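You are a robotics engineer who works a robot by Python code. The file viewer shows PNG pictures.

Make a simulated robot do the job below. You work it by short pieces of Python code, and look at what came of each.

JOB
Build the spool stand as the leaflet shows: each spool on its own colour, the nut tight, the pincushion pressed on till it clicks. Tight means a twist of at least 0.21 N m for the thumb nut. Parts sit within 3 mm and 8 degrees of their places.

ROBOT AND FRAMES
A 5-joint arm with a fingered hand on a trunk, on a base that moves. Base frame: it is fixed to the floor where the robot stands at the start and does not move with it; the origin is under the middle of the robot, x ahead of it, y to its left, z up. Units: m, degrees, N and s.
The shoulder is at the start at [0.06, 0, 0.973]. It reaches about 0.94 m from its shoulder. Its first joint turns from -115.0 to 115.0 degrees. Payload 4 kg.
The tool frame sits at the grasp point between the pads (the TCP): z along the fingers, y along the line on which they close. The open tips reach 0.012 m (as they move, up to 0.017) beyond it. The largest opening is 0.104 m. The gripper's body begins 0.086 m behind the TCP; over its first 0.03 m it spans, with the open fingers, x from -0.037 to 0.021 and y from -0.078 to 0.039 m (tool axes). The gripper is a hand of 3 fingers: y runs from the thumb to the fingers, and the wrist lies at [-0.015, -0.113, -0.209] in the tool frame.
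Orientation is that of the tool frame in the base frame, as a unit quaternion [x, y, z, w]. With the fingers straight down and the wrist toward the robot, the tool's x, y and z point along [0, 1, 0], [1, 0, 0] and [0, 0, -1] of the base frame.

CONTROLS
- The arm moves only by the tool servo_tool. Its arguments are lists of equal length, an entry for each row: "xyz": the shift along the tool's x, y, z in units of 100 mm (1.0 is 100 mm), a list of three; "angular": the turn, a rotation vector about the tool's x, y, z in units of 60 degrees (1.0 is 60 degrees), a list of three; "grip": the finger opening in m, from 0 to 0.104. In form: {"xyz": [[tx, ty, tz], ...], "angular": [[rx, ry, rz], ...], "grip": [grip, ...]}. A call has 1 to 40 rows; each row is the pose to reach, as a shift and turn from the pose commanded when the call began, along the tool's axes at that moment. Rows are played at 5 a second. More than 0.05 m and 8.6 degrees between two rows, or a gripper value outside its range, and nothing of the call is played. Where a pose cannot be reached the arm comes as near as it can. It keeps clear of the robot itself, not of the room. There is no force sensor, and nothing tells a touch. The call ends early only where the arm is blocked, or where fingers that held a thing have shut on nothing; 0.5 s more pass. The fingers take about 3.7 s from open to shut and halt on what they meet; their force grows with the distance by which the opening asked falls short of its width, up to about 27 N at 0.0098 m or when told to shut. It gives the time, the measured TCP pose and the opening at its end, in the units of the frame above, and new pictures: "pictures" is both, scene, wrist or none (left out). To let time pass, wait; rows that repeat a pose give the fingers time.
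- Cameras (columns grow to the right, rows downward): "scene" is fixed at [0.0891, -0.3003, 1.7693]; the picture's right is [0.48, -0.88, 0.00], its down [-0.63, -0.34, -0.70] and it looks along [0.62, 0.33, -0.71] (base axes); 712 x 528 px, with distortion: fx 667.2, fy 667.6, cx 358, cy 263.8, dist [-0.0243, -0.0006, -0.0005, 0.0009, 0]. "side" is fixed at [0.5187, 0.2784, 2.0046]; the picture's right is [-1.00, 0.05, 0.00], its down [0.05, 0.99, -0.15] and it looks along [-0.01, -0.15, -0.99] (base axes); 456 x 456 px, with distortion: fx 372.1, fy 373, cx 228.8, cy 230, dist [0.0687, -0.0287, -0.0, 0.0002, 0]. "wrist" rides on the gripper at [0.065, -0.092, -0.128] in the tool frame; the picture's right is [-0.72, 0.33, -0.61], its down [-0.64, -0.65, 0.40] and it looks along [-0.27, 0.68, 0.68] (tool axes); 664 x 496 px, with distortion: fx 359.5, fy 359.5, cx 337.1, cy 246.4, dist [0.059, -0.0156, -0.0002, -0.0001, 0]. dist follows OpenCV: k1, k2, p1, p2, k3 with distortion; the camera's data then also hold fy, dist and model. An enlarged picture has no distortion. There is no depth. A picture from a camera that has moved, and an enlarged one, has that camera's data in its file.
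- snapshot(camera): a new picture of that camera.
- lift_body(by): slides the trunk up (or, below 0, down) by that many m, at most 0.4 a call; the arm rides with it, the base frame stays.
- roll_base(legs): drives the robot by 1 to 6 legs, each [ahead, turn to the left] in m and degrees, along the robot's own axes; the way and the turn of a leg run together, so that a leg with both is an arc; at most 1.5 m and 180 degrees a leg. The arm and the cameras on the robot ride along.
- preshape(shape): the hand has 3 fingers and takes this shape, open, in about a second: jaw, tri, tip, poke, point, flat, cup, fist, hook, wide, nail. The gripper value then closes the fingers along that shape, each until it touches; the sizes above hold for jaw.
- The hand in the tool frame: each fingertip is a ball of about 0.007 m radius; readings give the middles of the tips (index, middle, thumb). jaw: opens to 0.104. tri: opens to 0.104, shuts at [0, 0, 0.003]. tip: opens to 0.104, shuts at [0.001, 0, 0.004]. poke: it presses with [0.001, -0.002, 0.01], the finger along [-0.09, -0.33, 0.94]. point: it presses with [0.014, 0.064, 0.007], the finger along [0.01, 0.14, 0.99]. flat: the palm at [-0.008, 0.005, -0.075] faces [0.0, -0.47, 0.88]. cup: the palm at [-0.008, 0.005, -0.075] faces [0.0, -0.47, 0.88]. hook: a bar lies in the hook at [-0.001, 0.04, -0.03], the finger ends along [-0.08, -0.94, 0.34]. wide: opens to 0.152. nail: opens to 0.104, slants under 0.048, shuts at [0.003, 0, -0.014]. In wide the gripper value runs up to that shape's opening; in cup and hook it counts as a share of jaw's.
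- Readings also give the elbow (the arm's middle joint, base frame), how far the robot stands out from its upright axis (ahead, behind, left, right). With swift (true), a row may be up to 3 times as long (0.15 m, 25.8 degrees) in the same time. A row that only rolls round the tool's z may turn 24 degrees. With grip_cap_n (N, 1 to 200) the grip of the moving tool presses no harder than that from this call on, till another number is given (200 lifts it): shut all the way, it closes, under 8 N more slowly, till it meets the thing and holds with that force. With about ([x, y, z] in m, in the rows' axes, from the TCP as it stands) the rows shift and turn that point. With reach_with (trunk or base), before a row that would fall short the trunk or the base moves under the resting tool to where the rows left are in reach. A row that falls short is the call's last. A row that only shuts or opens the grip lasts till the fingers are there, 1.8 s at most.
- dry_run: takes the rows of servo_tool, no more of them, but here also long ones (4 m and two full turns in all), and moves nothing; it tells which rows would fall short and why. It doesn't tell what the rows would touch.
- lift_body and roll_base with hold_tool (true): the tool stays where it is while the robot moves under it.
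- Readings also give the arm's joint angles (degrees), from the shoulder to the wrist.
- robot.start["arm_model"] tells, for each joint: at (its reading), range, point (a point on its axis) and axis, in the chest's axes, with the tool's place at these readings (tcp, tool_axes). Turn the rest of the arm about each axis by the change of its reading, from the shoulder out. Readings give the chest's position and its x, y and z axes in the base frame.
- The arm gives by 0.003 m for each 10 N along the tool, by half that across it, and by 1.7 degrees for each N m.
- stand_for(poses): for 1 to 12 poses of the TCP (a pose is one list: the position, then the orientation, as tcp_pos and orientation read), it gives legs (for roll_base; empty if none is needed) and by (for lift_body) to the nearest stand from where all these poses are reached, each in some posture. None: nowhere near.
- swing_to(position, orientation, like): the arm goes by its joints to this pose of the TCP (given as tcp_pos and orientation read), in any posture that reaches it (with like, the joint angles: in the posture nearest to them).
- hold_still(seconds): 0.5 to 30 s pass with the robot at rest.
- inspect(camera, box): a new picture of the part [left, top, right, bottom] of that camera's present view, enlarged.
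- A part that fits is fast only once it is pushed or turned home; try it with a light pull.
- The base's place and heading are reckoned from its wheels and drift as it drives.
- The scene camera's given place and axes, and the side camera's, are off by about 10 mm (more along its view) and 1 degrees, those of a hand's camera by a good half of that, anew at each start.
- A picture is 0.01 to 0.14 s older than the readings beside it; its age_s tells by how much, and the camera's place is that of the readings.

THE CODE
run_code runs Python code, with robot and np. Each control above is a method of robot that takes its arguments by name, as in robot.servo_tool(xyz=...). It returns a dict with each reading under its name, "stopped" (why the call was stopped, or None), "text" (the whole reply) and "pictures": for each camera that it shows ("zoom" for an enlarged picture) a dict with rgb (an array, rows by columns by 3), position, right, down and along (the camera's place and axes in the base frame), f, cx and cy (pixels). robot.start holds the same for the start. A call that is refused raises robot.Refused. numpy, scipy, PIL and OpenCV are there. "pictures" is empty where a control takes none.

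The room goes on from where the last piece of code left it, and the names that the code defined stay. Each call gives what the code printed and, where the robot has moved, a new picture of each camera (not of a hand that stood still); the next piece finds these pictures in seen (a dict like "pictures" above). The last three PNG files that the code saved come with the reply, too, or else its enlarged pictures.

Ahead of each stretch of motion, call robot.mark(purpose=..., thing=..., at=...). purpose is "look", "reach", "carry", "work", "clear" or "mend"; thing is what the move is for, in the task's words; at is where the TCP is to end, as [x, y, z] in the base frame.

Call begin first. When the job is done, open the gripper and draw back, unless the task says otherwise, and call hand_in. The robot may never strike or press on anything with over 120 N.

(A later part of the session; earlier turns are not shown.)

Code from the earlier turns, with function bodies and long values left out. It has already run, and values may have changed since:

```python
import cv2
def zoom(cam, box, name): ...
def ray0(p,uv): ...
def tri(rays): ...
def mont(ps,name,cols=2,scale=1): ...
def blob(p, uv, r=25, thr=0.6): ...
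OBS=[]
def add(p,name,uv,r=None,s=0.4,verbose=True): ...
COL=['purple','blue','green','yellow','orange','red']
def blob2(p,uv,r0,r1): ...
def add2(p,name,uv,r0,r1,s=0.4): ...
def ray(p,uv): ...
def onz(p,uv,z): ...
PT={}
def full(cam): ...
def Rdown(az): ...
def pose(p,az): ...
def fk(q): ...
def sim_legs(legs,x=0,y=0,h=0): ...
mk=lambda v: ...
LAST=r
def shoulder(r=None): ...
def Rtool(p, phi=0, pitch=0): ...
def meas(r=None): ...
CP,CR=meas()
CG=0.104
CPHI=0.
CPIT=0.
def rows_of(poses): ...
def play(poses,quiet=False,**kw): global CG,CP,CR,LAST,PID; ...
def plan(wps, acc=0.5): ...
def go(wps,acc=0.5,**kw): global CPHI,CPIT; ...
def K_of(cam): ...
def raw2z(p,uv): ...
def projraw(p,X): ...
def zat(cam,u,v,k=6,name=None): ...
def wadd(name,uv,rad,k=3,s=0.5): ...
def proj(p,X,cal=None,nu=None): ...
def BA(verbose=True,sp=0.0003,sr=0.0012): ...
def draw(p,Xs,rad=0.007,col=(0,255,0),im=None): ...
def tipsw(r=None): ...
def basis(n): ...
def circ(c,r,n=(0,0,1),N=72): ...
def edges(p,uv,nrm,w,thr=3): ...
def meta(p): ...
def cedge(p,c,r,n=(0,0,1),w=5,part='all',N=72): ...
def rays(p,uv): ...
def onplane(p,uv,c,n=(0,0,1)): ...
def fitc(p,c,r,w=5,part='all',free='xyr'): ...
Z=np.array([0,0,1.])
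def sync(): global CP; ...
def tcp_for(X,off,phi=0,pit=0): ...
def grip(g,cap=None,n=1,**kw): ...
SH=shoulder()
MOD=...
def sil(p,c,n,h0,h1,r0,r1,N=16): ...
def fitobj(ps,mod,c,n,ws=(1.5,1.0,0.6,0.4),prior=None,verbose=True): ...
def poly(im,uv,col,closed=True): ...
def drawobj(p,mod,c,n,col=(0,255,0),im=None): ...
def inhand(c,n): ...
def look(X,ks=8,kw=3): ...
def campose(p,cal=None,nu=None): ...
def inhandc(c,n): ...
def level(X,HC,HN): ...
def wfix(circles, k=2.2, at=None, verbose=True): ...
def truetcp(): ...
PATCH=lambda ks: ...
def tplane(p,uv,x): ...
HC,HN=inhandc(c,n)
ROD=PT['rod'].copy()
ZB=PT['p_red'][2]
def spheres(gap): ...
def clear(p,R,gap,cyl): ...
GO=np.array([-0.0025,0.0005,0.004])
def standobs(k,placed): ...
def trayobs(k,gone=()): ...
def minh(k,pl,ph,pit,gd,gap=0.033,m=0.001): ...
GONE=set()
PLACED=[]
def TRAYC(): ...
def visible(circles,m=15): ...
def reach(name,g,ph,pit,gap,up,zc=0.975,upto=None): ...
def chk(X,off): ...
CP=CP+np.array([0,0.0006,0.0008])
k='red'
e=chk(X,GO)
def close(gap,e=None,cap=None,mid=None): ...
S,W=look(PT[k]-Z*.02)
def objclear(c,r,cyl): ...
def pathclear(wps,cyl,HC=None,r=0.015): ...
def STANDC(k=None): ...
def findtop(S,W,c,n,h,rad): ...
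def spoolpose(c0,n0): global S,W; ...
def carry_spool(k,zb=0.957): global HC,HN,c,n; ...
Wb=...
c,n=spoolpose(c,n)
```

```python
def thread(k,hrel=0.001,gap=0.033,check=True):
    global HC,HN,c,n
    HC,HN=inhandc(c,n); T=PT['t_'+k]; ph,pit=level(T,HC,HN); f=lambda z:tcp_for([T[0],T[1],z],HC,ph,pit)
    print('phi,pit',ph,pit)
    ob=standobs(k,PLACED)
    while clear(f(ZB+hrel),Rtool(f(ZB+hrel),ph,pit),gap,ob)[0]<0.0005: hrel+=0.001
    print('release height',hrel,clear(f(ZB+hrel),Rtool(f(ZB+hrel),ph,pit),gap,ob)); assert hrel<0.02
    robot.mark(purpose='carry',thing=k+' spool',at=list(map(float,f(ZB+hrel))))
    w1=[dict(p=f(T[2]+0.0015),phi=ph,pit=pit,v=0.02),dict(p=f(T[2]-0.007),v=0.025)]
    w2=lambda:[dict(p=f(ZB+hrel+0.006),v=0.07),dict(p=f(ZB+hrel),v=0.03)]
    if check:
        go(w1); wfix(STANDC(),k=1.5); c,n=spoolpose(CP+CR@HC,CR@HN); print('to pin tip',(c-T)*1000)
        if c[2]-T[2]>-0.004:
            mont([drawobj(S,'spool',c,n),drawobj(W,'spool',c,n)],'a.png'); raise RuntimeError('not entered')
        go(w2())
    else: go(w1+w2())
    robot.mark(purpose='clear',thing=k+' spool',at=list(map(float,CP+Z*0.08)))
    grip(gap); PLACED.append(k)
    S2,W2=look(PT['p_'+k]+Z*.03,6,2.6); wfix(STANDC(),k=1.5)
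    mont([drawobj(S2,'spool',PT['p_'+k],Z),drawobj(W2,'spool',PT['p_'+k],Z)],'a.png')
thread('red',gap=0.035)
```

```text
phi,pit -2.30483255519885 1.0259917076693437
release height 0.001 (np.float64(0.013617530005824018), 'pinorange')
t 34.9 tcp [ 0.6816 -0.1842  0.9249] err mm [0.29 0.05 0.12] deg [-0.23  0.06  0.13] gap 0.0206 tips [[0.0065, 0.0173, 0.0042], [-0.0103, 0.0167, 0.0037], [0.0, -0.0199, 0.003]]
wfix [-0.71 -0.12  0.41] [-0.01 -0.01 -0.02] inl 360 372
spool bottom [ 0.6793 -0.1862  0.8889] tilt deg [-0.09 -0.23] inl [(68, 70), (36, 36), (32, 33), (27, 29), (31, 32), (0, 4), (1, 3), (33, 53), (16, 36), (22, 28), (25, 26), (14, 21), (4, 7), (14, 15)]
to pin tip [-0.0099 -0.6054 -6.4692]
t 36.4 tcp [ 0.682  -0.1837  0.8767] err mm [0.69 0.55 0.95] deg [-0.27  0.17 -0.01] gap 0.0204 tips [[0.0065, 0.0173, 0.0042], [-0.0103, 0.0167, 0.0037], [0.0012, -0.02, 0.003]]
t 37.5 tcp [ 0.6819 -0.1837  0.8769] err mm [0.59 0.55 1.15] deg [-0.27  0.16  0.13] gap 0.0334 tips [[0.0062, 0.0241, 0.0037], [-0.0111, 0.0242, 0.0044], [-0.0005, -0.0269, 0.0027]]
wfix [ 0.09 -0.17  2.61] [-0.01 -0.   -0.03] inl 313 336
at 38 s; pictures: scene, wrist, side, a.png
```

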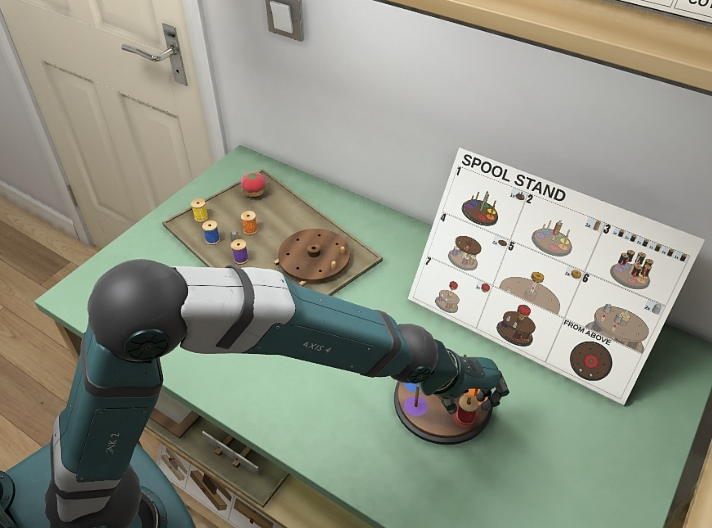

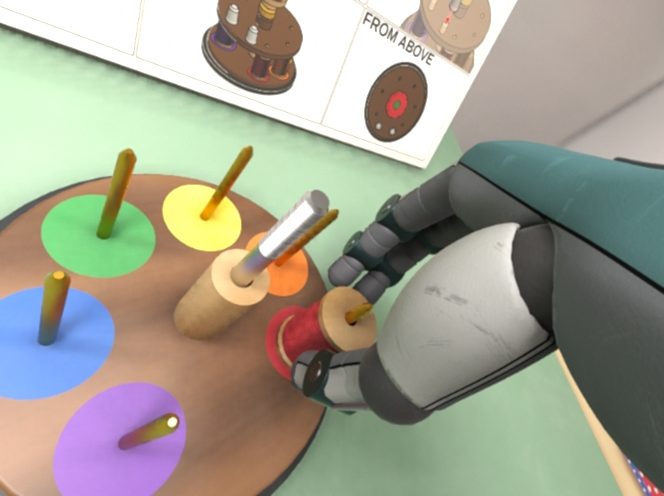

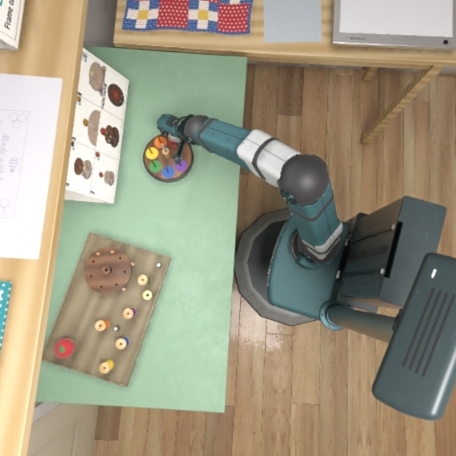

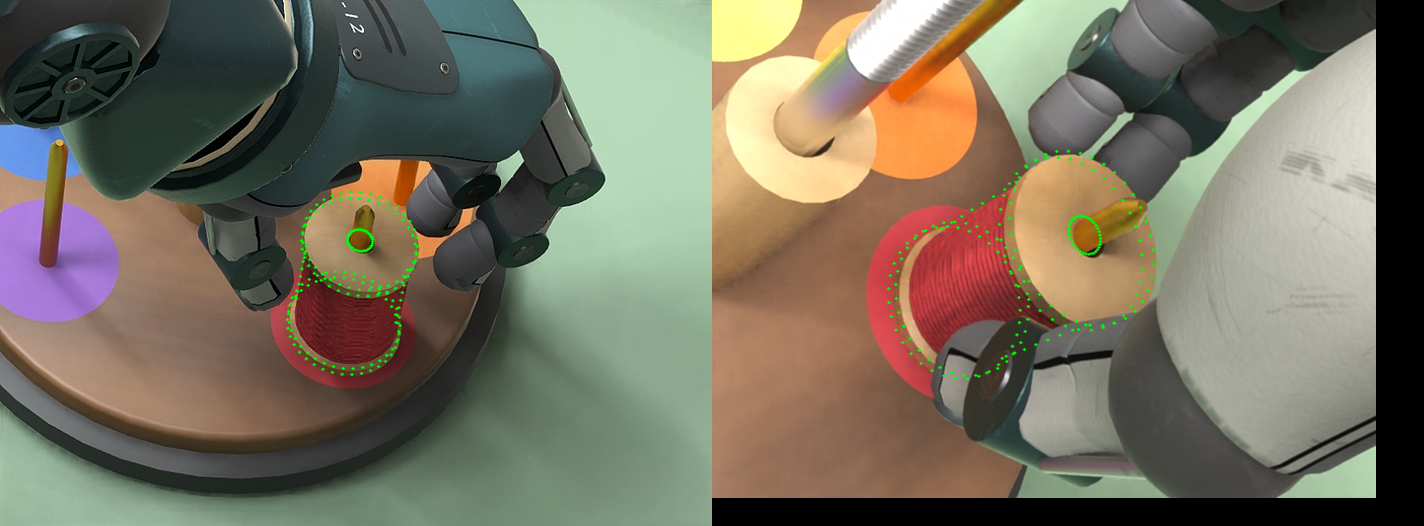

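```python
def allobs(k=None):
    cyl=standobs(None,PLACED); cyl.update(trayobs(k,GONE)); cyl.update(XOBS); return cyl
XOBS={}
def reach(name,g,ph,pit,gap,up,zc=0.975,key=None,ign=(),hi=0.06):
    robot.mark(purpose='reach',thing=name,at=list(map(float,g)))
    a=np.array([CP[0],CP[1],zc]); b=np.array([g[0],g[1],g[2]+hi]); m=(a+b)/2; m[0]=min(m[0],0.79); m[2]=zc-0.005
    wps=[dict(p=a,v=0.15,b=zc-up),dict(p=m,b=0.12,g=gap,phi=(CPHI+ph)/2,pit=(CPIT+pit)/2),dict(p=b,b=0.03,phi=ph,pit=pit),dict(p=g,v=0.07)]
    assert pathclear(wps,{a:b for a,b in allobs(key).items() if a not in ign})>-0.0005
    go(wps)
def pick_spool(k,ph,pit,gd=0.010,up=0.955,zc=0.975):
    global c,n,S,W
    X=PT[k]-Z*gd; g=tcp_for(X,GO,ph,pit)-np.array([0.0005,0.0002,0.0007])
    reach(k+' spool',g,ph,pit,0.040,up,zc,k,ign=['sp'+PLACED[-1]])
    e=chk(X,GO); assert np.linalg.norm(e)<0.004
    close(0.021,e*0.6)
    wfix(visible([t for t in TRAYC() if t[0] is not PT[k]]),k=1.0); c,n=spoolpose(PT[k]-Z*.042,Z); print(inhand(c,n))
    mont([drawobj(S,'spool',c,n),drawobj(W,'spool',c,n)],'g.png')
    return np.degrees(np.hypot(n[0],n[1]))<3 and 0.0195<LAST['finger_gap']<0.028
if pick_spool('orange',-2,0): carry_spool('orange')
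```

```text
rows 21 hand (np.float64(0.007330031778194539), 'th2') obj (1, None)
t 42.2 tcp [0.9009 0.3805 0.8605] err mm [-0.9  -1.42 -0.09] deg [ 0.16 -0.18 -0.13] gap 0.0379 tips [[0.0061, 0.0262, 0.0053], [-0.011, 0.0273, 0.0045], [-0.0003, -0.0279, 0.0031]]
wfix [ 0.13 -0.51  1.37] [-0.05  0.03  0.01] inl 281 306
true-cmd [ 0.4  -1.2  -0.75] target off (tool, mm) [ 1.37  0.46 -1.41]
t 43.8 tcp [0.9029 0.383  0.8628] err mm [1.04 0.24 1.34] deg [ 0.05  0.05 -0.2 ] gap 0.0226 tips [[0.0063, 0.0151, 0.004], [-0.0114, 0.018, 0.0032], [0.0, -0.0189, 0.0033]]
wfix [-0.8   0.37  1.96] [-0.01 -0.    0.01] inl 195 212
spool bottom [0.903  0.3774 0.8256] tilt deg [ 1.13 -1.24] inl [(51, 57), (36, 36), (22, 28), (35, 36), (22, 26), (0, 15), (0, 2), (47, 49), (36, 36), (24, 25), (27, 28), (15, 17), (4, 4), (0, 6)]
(array([-0.0065, -0.0014,  0.037 ]), array([ 0.0011,  0.0127, -0.9999]))
rows 20 hand (np.float64(0.011301955254533584), 'th2') obj (np.float64(0.0151), 'th2')
t 48.3 tcp [ 0.7283 -0.1814  0.9375] err mm [-0.08  0.5   0.31] deg [ 0.   -0.12  0.04] gap 0.022 tips [[0.0063, 0.0151, 0.004], [-0.0118, 0.0193, 0.004], [0.0, -0.0205, 0.003]]
wfix [-0.39  0.59  2.05] [ 0.   -0.01 -0.02] inl 282 295
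spool bottom [ 0.7225 -0.1853  0.8995] tilt deg [ 1.09 -1.93] inl [(67, 69), (36, 36), (35, 35), (28, 30), (32, 34), (1, 8), (6, 9), (19, 40), (13, 26), (17, 26), (19, 24), (10, 20), (2, 3), (14, 15)]
to pin tip [-2.0014  0.4978  4.1056] true-cmd [ 0.1958 -0.5394 -1.5785] (array([-0.0077, -0.0017,  0.0378]), array([ 0.0116,  0.0365, -0.9993]))
at 48 s; pictures: scene, wrist, side, g.png, a.png
```

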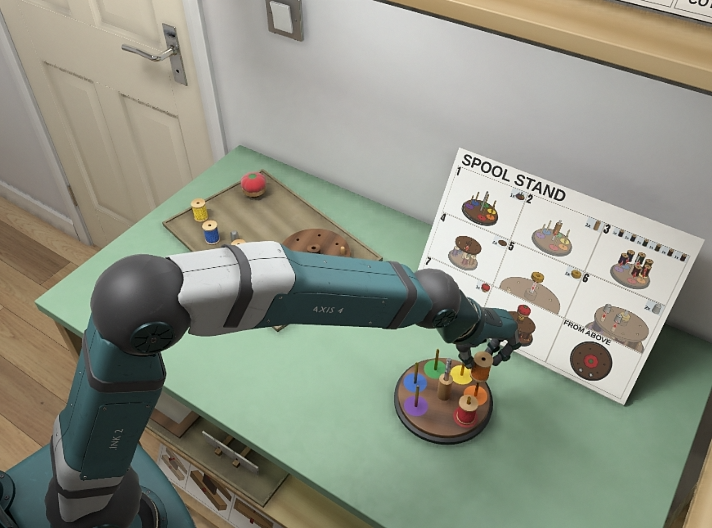

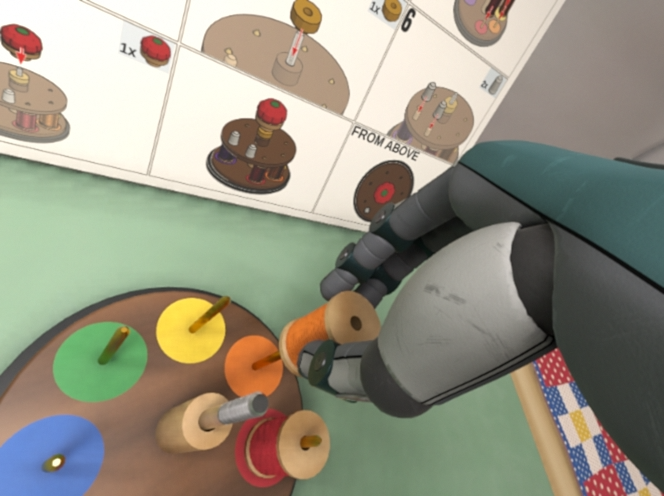

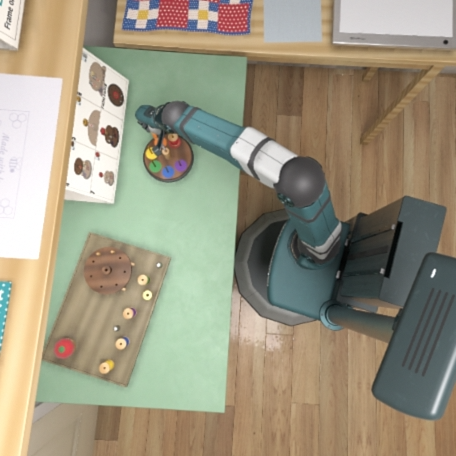

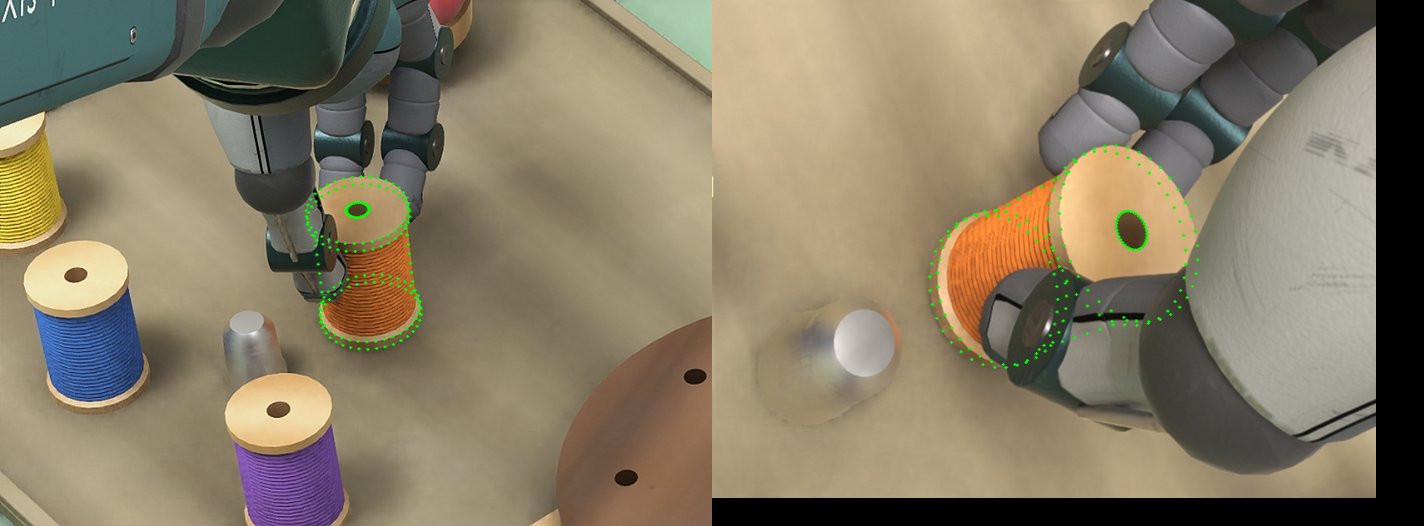

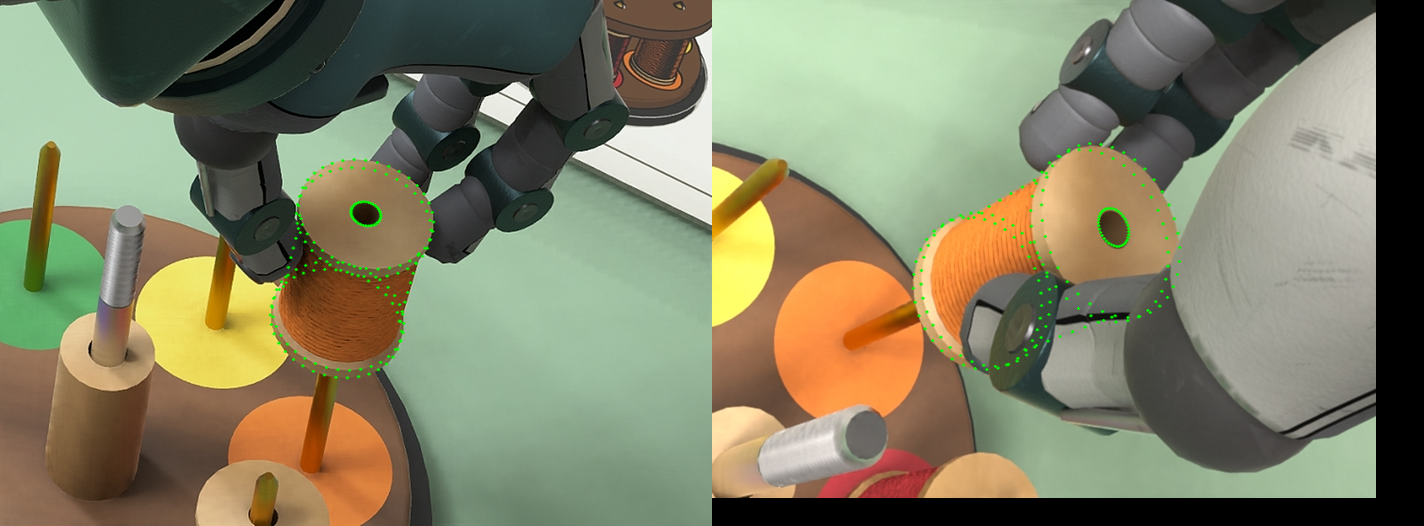

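```python
def addview(patches,tips,rod=True):
    W0=zat('wrist',320,325,3)
    for cn in patches:
        uv=projraw(W0,PT['p_'+cn]); Wb=zat('wrist',uv[0],uv[1],3); v,ne,md=fitc(Wb,PT['p_'+cn],0.0196,4,free='xy')
        print(cn,((v[:2]-PT['p_'+cn][:2])*1000).round(2),ne); OBS.append((meta(Wb),'p_'+cn,proj(Wb,v[:3]),0.5))
    for cn in tips: wadd('t_'+cn,projraw(W0,PT['t_'+cn]),0.001,4,0.7)
    if rod: wadd('rod',projraw(W0,PT['rod']),0.0021,4,0.7)
addview(['green','yellow','orange'],['blue'])
for p in(S,W): add(p,'x_or',proj(p,c+n*.042),26,0.4)
BA(False,sp=0.0007,sr=0.0008)
ROD=PT['rod'].copy(); ZB=PT['p_red'][2]
c,n=spoolpose(c,n); print('to pin tip',(c-PT['t_orange'])*1000,'true-cmd',(truetcp()-CP)*1000)
print([round(float(np.linalg.norm((PT['t_'+j]-ROD)[:2]))*1000,2) for j in COL],ZB,PT['t_red'][2],PT['red'][2])
```

```text
green [-0.07 -0.08] 72
yellow [-0.06 -0.1 ] 69
orange [-0.12 -0.09] 62
wrist t_blue [228.39 356.99] (25.4, 34.6) 48
wrist rod [335.79 261.29] (64.3, 75.9) 41
scene x_or [365.52 213.29] (23.5, 30.5) 48
wrist x_or [401.48 229.2 ] (28.0, 40.1) 48
cost 37.02638499047277 332
scene [ 1.9852 -9.0918 -5.5572] [-0.1414  0.54    1.1673] [1.5244 1.2855 1.4936]
side [-2.3063  5.0518  7.9574] [-0.1525 -0.0846 -0.1715] [1.7481 1.4817 1.4026]
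wrist [0.7446 2.1118 6.92  ] [-0.4418 -0.8582  0.8474] [0.5176 0.4943 0.8765]
nu 0 [-1.27  2.15  0.48] [-0.1   0.05 -0.07]
nu 1 [-1.62  0.12  0.96] [ 0.01 -0.04  0.02]
nu 2 [-0.01 -0.92 -0.26] [-0.01  0.02 -0.  ]
nu 4 [ 0.53 -0.16 -1.63] [0.   0.01 0.02]
nu 5 [ 0.29  0.09 -0.2 ] [ 0.03  0.   -0.01]
nu 18 [-0.15  0.12  1.38] [-0.03 -0.01 -0.02]
rod [ 0.7013 -0.1384  0.9375] [0.74 0.68 0.93]
sleeve [0.9054 0.3337 0.8719] [0.78 0.55 0.91]
spool bottom [ 0.7217 -0.1849  0.9004] tilt deg [ 1.   -1.82] inl [(68, 69), (36, 36), (35, 35), (28, 29), (31, 34), (1, 13), (4, 8), (39, 46), (36, 36), (28, 30), (24, 25), (20, 22), (4, 6), (0, 2)]
to pin tip [-2.0657  0.4659  4.0695] true-cmd [ 0.3305 -0.2783 -0.7796]
[51.91, 52.02, 52.17, 52.13, 52.0, 51.93] 0.8393974777598443 0.8963053047382044 0.8679213049039738
at 48 s; pictures: 191_zoom.png, 192_zoom.png, 193_zoom.png
```

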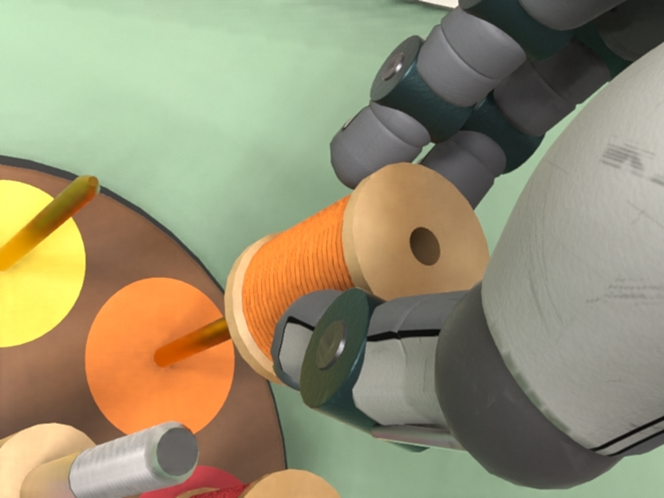

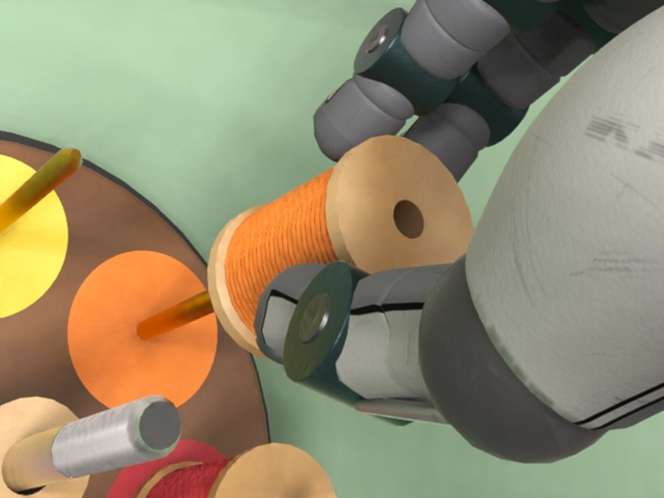

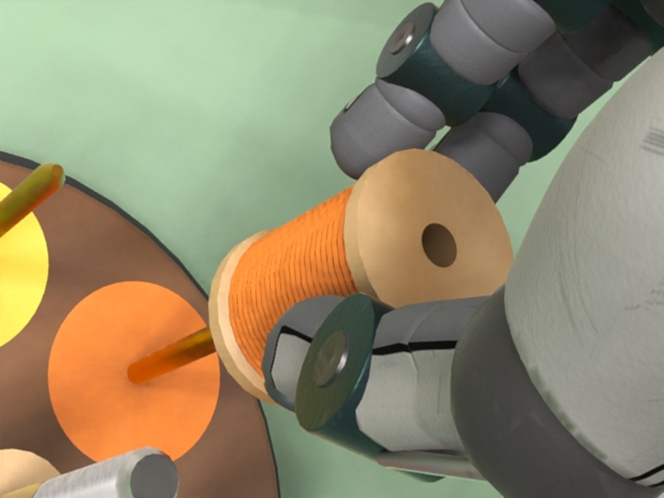

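```python
thread('orange',gap=0.033)
```

```text
phi,pit -1.0270797000798928 1.955922174468731
release height 0.01800000000000001 (np.float64(0.0005253492714269222), 'rod')
t 49.5 tcp [ 0.7305 -0.1805  0.9258] err mm [ 0.79  0.57 -0.32] deg [0.09 0.22 0.12] gap 0.0232 tips [[0.0063, 0.0151, 0.004], [-0.0109, 0.0183, 0.0035], [0.0016, -0.02, 0.003]]
wfix [-0.22 -0.92  1.1 ] [-0.01  0.01  0.04] inl 258 274
spool bottom [ 0.7246 -0.1853  0.8903] tilt deg [-0.23 -0.2 ] inl [(69, 70), (36, 36), (30, 30), (26, 29), (31, 35), (1, 11), (3, 6), (41, 46), (36, 36), (29, 29), (23, 25), (17, 20), (2, 4), (0, 13)]
to pin tip [ 0.9139  0.0038 -6.0209]
t 50.8 tcp [ 0.7298 -0.1806  0.8946] err mm [0.09 0.47 0.38] deg [0.14 0.12 0.12] gap 0.0205 tips [[0.007, 0.0152, 0.0036], [-0.0109, 0.0184, 0.0042], [0.0016, -0.02, 0.003]]
t 51.8 tcp [ 0.7298 -0.1806  0.8947] err mm [0.09 0.47 0.48] deg [0.14 0.12 0.12] gap 0.0311 tips [[0.0064, 0.0246, 0.0036], [-0.0117, 0.0216, 0.0038], [0.0007, -0.0244, 0.0031]]
wfix [0.17 0.21 0.13] [-0.02  0.    0.02] inl 232 256
at 52 s; pictures: scene, wrist, side, a.png
```

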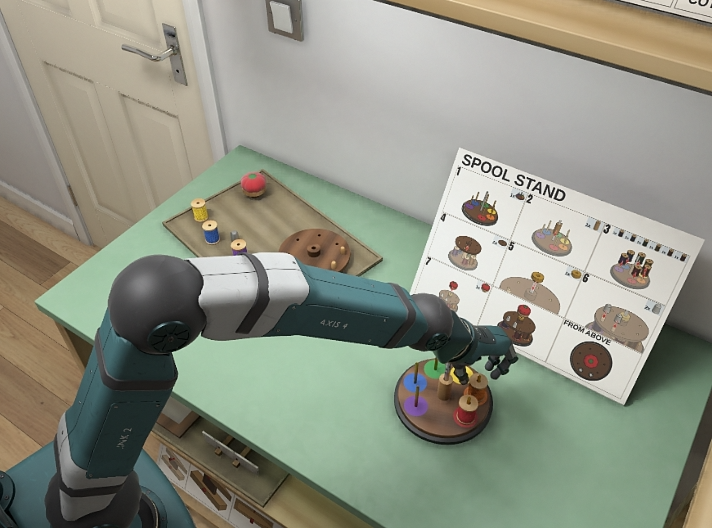

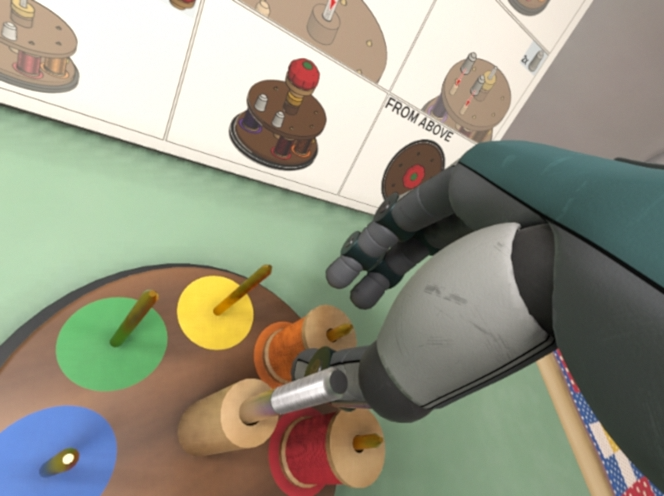

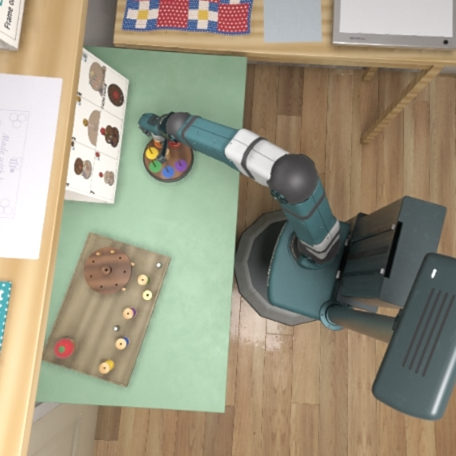

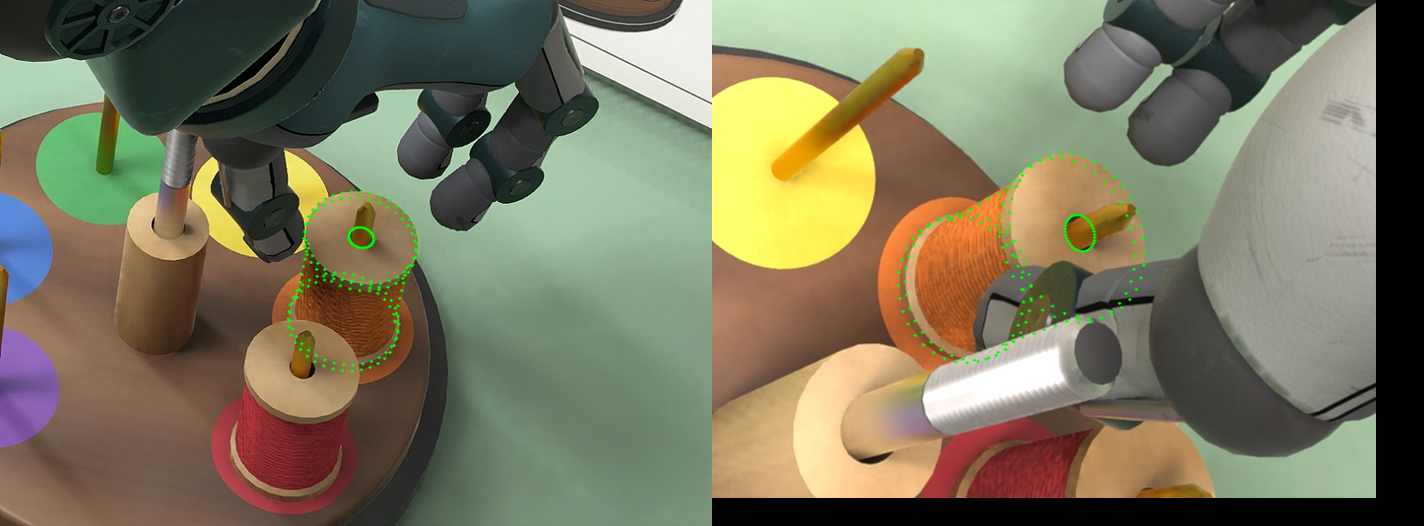

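```python
GO=np.array([-0.0012,0.0005,0.004])
print([minh('purple',PLACED,ph,3,0.011) for ph in(-29,-27,-25,-23,-21,-19)])
ok=pick_spool('purple',-25,3,gd=0.011); print(ok)
```

```text
[0, 0, 0, 0, 7, 8]
rows 19 hand (np.float64(0.0010329150743357066), 'rod') obj (1, None)
t 56.2 tcp [0.8213 0.3493 0.86  ] err mm [-0.02  0.65 -0.36] deg [ 0.04  0.04 -0.09] gap 0.037 tips [[0.0066, 0.0266, 0.0042], [-0.0107, 0.0266, 0.0034], [-0.0008, -0.0274, 0.0032]]
wfix [ 0.72 -0.87  0.09] [0.01 0.02 0.06] inl 320 404
true-cmd [0.74 0.24 0.36] target off (tool, mm) [ 0.05 -0.21 -0.36]
t 58.1 tcp [0.8216 0.3489 0.86  ] err mm [ 0.42  0.28 -0.56] deg [ 0.08 -0.05  0.08] gap 0.0241 tips [[0.007, 0.0184, 0.0037], [-0.0109, 0.0181, 0.0033], [-0.0002, -0.018, 0.0021]]
wfix [ 0.93 -1.02  0.7 ] [-0.01  0.04  0.04] inl 227 315
spool bottom [0.8289 0.3476 0.8218] tilt deg [-3.57  0.86] inl [(8, 18), (1, 2), (5, 8), (7, 11), (3, 6), (1, 2), (3, 6), (32, 53), (36, 36), (15, 16), (4, 8), (13, 25), (4, 5), (3, 4)]
(array([-0.0143,  0.0054,  0.0357]), array([ 0.3756, -0.0136, -0.9267]))
False
at 58 s; pictures: scene, wrist, side, g.png
```

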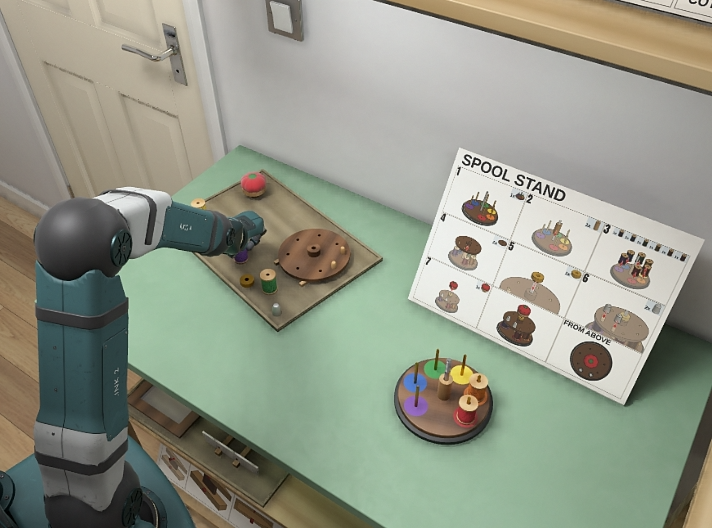

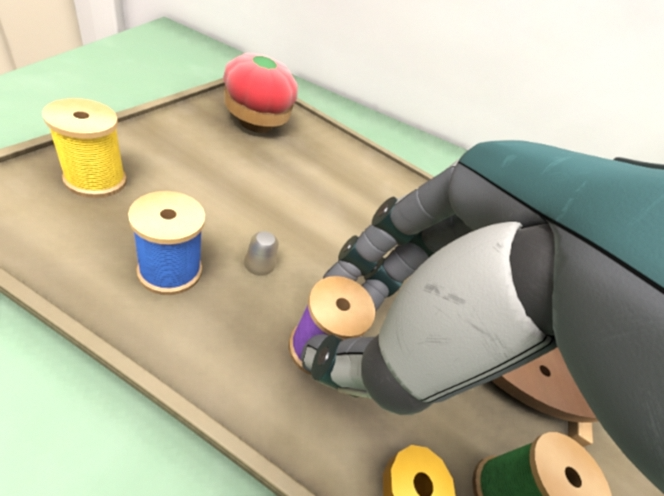

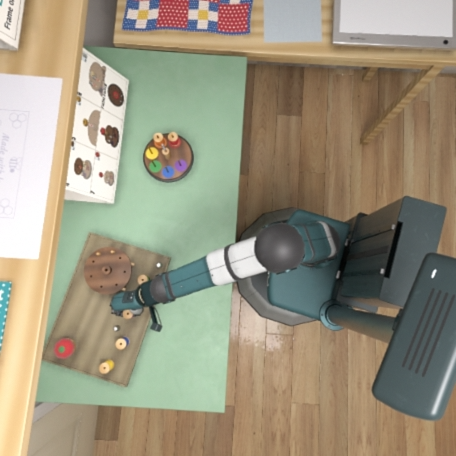

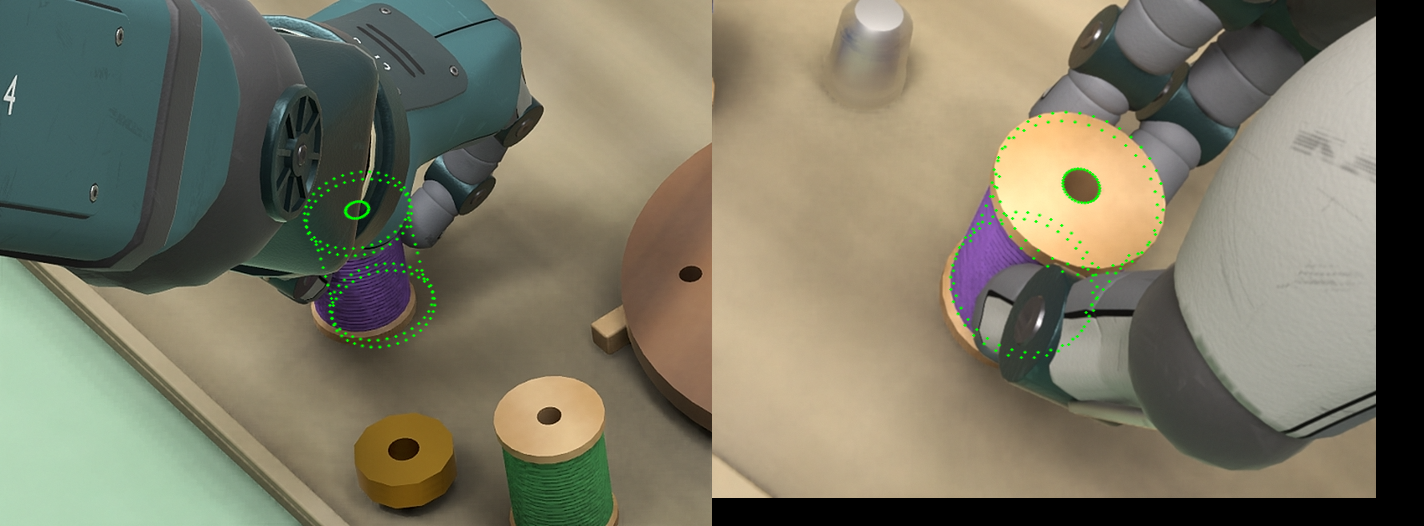

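```python
def score(ps,mod,c,n):
    tot=0
    for p in ps:
        o,R=campose(p); k=p['f']/((c-o)@R[:,2])/1000
        for h,r,part in MOD[mod]['c']:
            cc=c+n*h; e=cedge(p,cc,r,n,1.6,part,72 if r>.006 else 36)
            if len(e):
                X=onplane(p,e,cc,n)-cc; u=X/np.linalg.norm(X,axis=1)[:,None]; tot+=np.exp(-(np.linalg.norm(proj(p,cc+u*r)-e,axis=1)/0.7)**2).sum()
    return tot
def objpose(mod,c0,n0,rad,ks=7,kw=2.6):
    global S,W
    h=MOD[mod]['h']; S,W=look(c0+n0*h/2,ks,kw); cands=[c0]
    if rad:
        top,e=findtop(S,W,c0,n0,h,rad)
        if max(e)<1.5: cands.append(top-n0*h)
    res=[]
    for cc in cands:
        c,n=fitobj([S,W],mod,cc,n0,ws=(3,2,1.2,.7,.4),verbose=False); res.append((score([S,W],mod,c,n),c,n))
    c,n=fitobj([W],mod,c0,n0,ws=(3,2,1.2,.7),verbose=False,prior=lambda c,n:np.r_[(c[2]-c0[2])*100*np.ones(10),(n-n0)*2]); c,n=fitobj([S,W],mod,c,n,ws=(1.2,.7,.4),verbose=False); res.append((score([S,W],mod,c,n),c,n))
    print('scores',[int(r[0]) for r in res]); _,c,n=max(res,key=lambda r:r[0])
    return fitobj([S,W],mod,c,n,ws=(.4,))
def spoolpose(c0,n0): return objpose('spool',c0,n0,.0033)
c,n=spoolpose(PT['purple']-Z*.042,Z); print(inhand(c,n))
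mont([drawobj(S,'spool',c,n),drawobj(W,'spool',c,n)],'g.png')
if np.degrees(np.hypot(n[0],n[1]))<3: carry_spool('purple',zb=0.935)
```

```text
scores [83, 100, 106]
spool bottom [0.8259 0.348  0.8237] tilt deg [-1.45  0.87] inl [(5, 9), (2, 5), (3, 6), (6, 11), (11, 15), (3, 3), (1, 3), (50, 70), (36, 36), (3, 11), (11, 16), (19, 23), (8, 10), (5, 8)]
(array([-0.0137,  0.0025,  0.0338]), array([ 0.3821,  0.0227, -0.9239]))
rows 16 hand (np.float64(0.01694229334867923), 'rod') obj (np.float64(0.0282), 'pinblue')
t 61.9 tcp [ 0.6598 -0.1021  0.9391] err mm [ 1.1  -0.5  -0.07] deg [ 0.12 -0.12 -0.1 ] gap 0.0244 tips [[0.0067, 0.0187, 0.0037], [-0.0109, 0.0181, 0.0033], [-0.0002, -0.018, 0.0021]]
wfix [ 0.85 -0.27 -0.15] [-0.02 -0.02 -0.02] inl 282 313
scores [102, 101, 100]
spool bottom [ 0.6612 -0.1046  0.903 ] tilt deg [-1.09  0.72] inl [(0, 1), (8, 11), (5, 9), (7, 12), (2, 4), (1, 2), (1, 3), (48, 68), (36, 36), (9, 13), (8, 10), (18, 22), (8, 11), (2, 4)]
to pin tip [0.2332 1.1407 6.7196] true-cmd [ 0.6592 -1.0708  0.4774] (array([-0.0133,  0.001 ,  0.0337]), array([ 0.3605,  0.0314, -0.9322]))
at 62 s; pictures: scene, wrist, side, g.png, a.png
```

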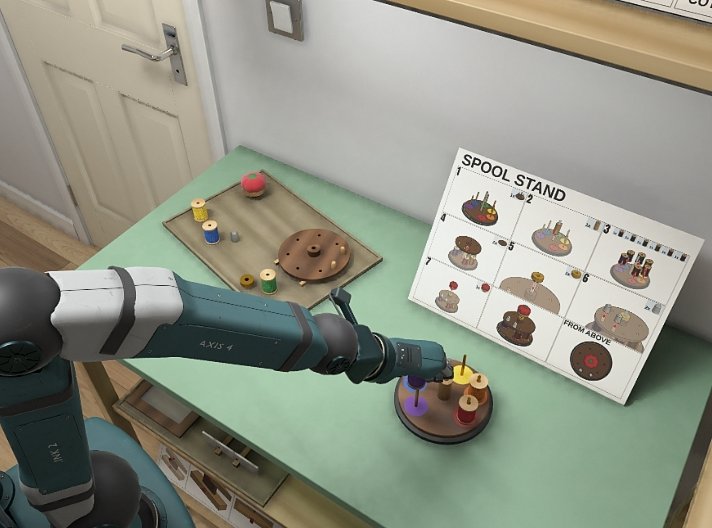

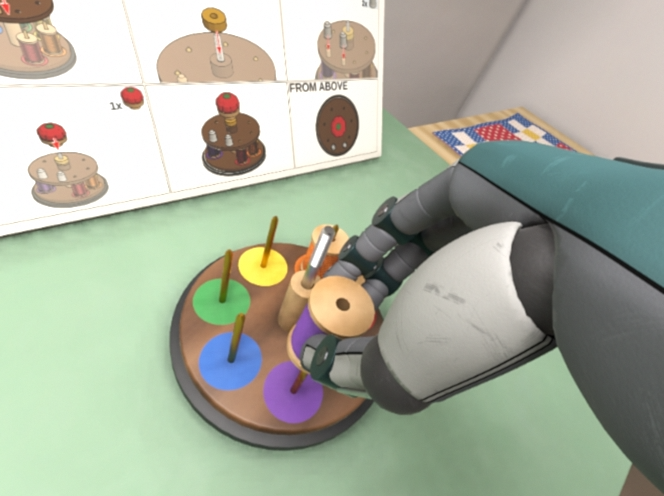

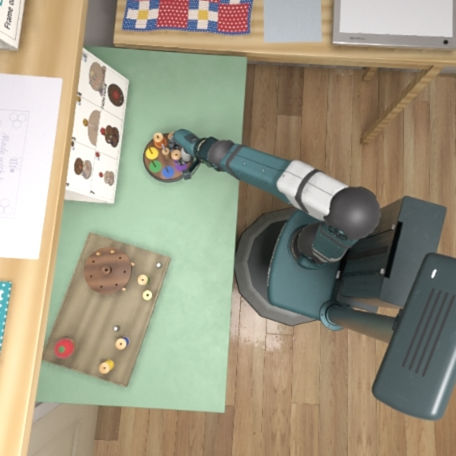

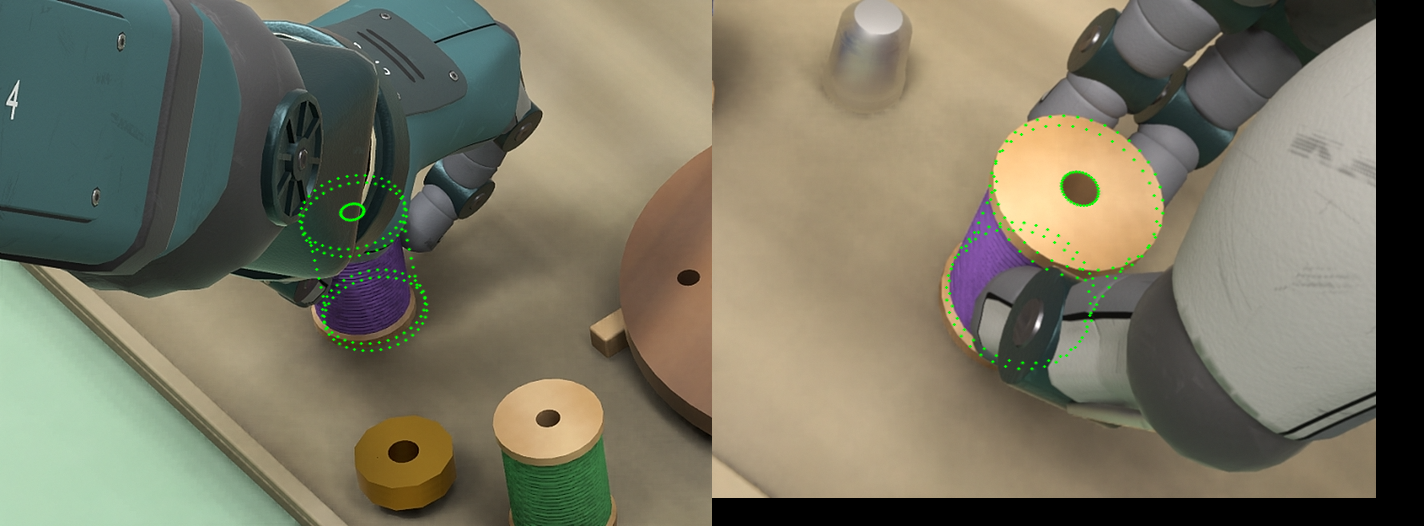

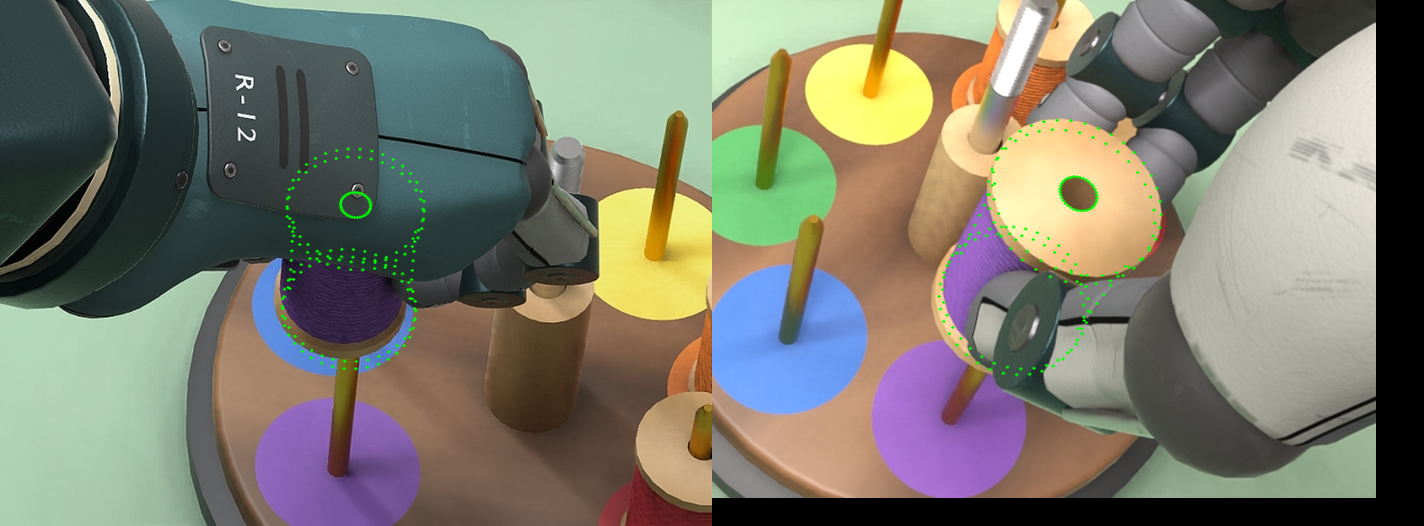

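```python
def emap(p):
    im=cv2.GaussianBlur(p['rgb'].astype(np.float32),(0,0),0.9); gx=cv2.Sobel(im,cv2.CV_32F,1,0)/8; gy=cv2.Sobel(im,cv2.CV_32F,0,1)/8
    return gx,gy
def gscore(p,G,mod,c,n):
    o,_=campose(p); tot=0
    for h,r,part in MOD[mod]['c']:
        if r<.006: continue
        cc=c+n*h; X=circ(cc,r,n,48); uv=proj(p,X); tg=np.roll(uv,-1,0)-np.roll(uv,1,0); tg/=np.linalg.norm(tg,axis=1)[:,None]
        ok=np.ones(len(X),bool) if part=='all' else ((X-cc)*(o-X)).sum(1)>0
        i=np.clip(np.round(uv[:,1]).astype(int),0,G[0].shape[0]-1); j=np.clip(np.round(uv[:,0]).astype(int),0,G[0].shape[1]-1)
        gn=np.linalg.norm(G[0][i,j]*tg[:,1:2]-G[1][i,j]*tg[:,0:1],axis=1); gt=np.linalg.norm(G[0][i,j]*tg[:,0:1]+G[1][i,j]*tg[:,1:2],axis=1)
        tot+=(np.clip(gn-2*gt,0,12)/12)[ok].sum()
    return tot
def objpose(mod,c0,n0,rad,ks=7,kw=2.6):
    global S,W
    h=MOD[mod]['h']; S,W=look(c0+n0*h/2,ks,kw); X=c0+n0*h
    o,R=campose(W); kk=W['f']/((X-o)@R[:,2]); uv=proj(W,X); g=W['rgb'].astype(np.float32).mean(2)
    resp=cv2.morphologyEx(cv2.GaussianBlur(g,(0,0),2),cv2.MORPH_BLACKHAT,cv2.getStructuringElement(cv2.MORPH_ELLIPSE,(int(rad*kk*2.6)|1,)*2)); resp=cv2.GaussianBlur(resp,(0,0),rad*kk*0.5)
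    yy,xx=np.mgrid[:g.shape[0],:g.shape[1]]; resp[np.hypot(xx-uv[0],yy-uv[1])>0.006*kk]=-999
    j=np.unravel_index(resp.argmax(),g.shape); uv=blob(W,(j[1],j[0]),1.6*rad*kk)[0]; o,d=ray(W,uv); t0=(X-o)@d
    GS,GW=emap(S),emap(W); res=[]
    for dt in np.arange(-0.006,0.0061,0.0005):
        for a in np.arange(-4,4.1,0.8):
            for b in np.arange(-4,4.1,0.8):
                n=n0+np.radians([a,b,0]); n/=np.linalg.norm(n); c=o+d*(t0+dt)-n*h
                res.append((gscore(S,GS,mod,c,n)+gscore(W,GW,mod,c,n),c,n))
    res.sort(key=lambda r:-r[0]); out=[]
    for _,c,n in res[:4]:
        c,n=fitobj([S,W],mod,c,n,ws=(.7,.4),verbose=False); out.append((score([S,W],mod,c,n),c,n))
    print('scores',[int(r[0]) for r in out]); _,c,n=max(out,key=lambda r:r[0])
    return fitobj([S,W],mod,c,n,ws=(.4,))
import time; t0=time.time()
c,n=spoolpose(c,n); print(time.time()-t0,'to pin tip',(c-PT['t_purple'])*1000,inhand(c,n))
mont([drawobj(S,'spool',c,n),drawobj(W,'spool',c,n)],'a.png')
```

```text
scores [176, 175, 176, 176]
spool bottom [ 0.6619 -0.1021  0.905 ] tilt deg [-2.69 -0.89] inl [(1, 2), (1, 6), (34, 34), (24, 26), (2, 3), (1, 1), (0, 5), (72, 72), (36, 36), (15, 19), (12, 19), (20, 23), (7, 9), (5, 13)]
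8.43316388130188 to pin tip [0.9489 3.6853 8.6977] (array([-0.0109, -0.0008,  0.0324]), array([ 0.3253,  0.0444, -0.9446]))
at 62 s; pictures: a.png
```

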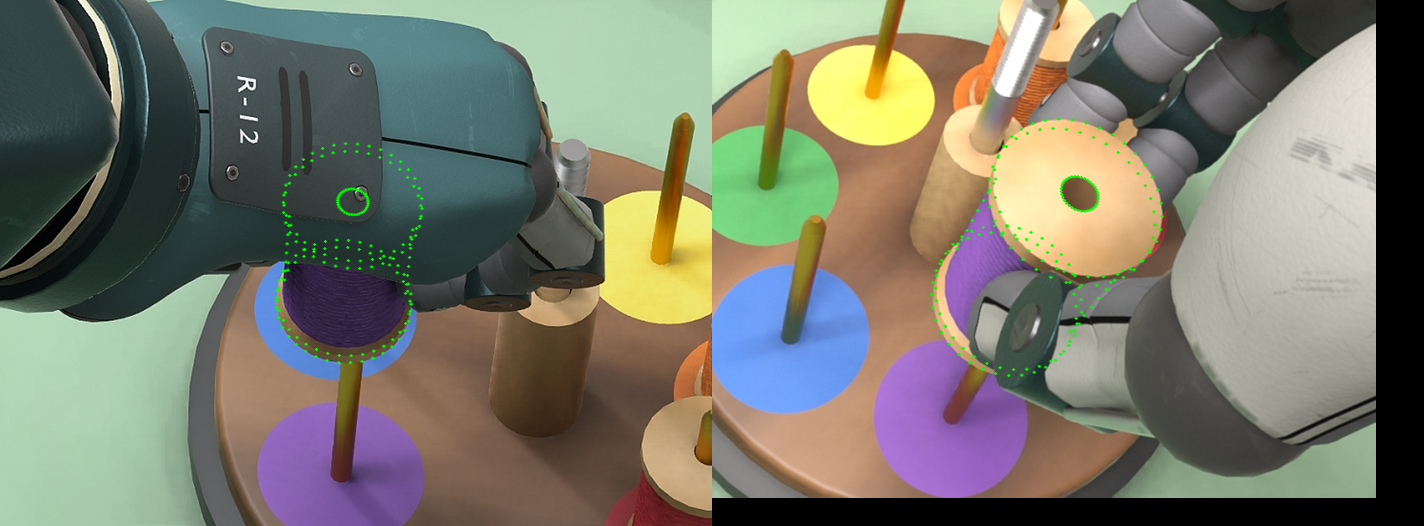

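```python
def preview(k,n_,gap=0.033):
    HC,HN=inhandc(c,n_); T=PT['t_'+k]; ph,pit=level(T,HC,HN); f=lambda z:tcp_for([T[0],T[1],z],HC,ph,pit); ob=standobs(k,PLACED)
    L=[(h,)+clear(f(ZB+h/1000),Rtool(f(ZB+h/1000),ph,pit),gap,ob) for h in(1,4,8,12,16,20,30)]
    print(round(ph,1),round(pit,1),[(h,round(d*1000,1),nm) for h,d,nm in L]); return L
def soften(n,f):
    m=np.array([n[0]*f,n[1]*f,n[2]]); return m/np.linalg.norm(m)
preview('purple',n); n=soften(n,0.7); L=preview('purple',n)
if L[2][1]>0.0005: thread('purple',gap=0.033)
```

```text
-22.4 2.6 [(1, np.float64(1.8), 'sleeve'), (4, np.float64(1.9), 'sleeve'), (8, np.float64(3.2), 'sleeve'), (12, np.float64(5.5), 'sleeve'), (16, np.float64(8.1), 'sleeve'), (20, np.float64(8.8), 'rod'), (30, np.float64(8.8), 'rod')]
-23.2 2.7 [(1, np.float64(2.8), 'sleeve'), (4, np.float64(2.9), 'sleeve'), (8, np.float64(4.2), 'sleeve'), (12, np.float64(6.3), 'sleeve'), (16, np.float64(8.8), 'sleeve'), (20, np.float64(9.8), 'rod'), (30, np.float64(9.8), 'rod')]
phi,pit -23.177665512962864 2.738884102229034
release height 0.001 (np.float64(0.0027945590224793624), 'sleeve')
t 63.2 tcp [ 0.6588 -0.1043  0.9242] err mm [-0.05  0.67  0.65] deg [-0.06  0.12  0.02] gap 0.0236 tips [[0.0067, 0.0187, 0.0037], [-0.0109, 0.0181, 0.0033], [-0.0001, -0.0175, 0.0028]]
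wfix [ 1.77 -1.42  0.84] [-0.01  0.04 -0.  ] inl 285 322
scores [183, 182, 183, 183]
spool bottom [ 0.6603 -0.106   0.8906] tilt deg [-1.14  0.3 ] inl [(7, 8), (1, 2), (33, 35), (27, 30), (10, 14), (3, 4), (3, 7), (66, 71), (36, 36), (15, 20), (16, 19), (19, 22), (3, 7), (1, 9)]
to pin tip [-0.6733 -0.2748 -5.6691]
t 64.5 tcp [ 0.6598 -0.1046  0.8755] err mm [0.95 0.37 0.85] deg [-0.06  0.12  0.02] gap 0.0236 tips [[0.0067, 0.0187, 0.0037], [-0.0109, 0.0181, 0.0033], [-0.0001, -0.0175, 0.0028]]
t 65.8 tcp [ 0.6594 -0.1046  0.8755] err mm [0.55 0.37 0.85] deg [-0.12 -0.02 -0.11] gap 0.0331 tips [[0.0056, 0.0223, 0.0043], [-0.0107, 0.0237, 0.0039], [0.0, -0.0239, 0.003]]
wfix [ 1.09 -0.31  0.68] [-0.01  0.04  0.02] inl 258 309
at 66 s; pictures: scene, wrist, side, a.png
```

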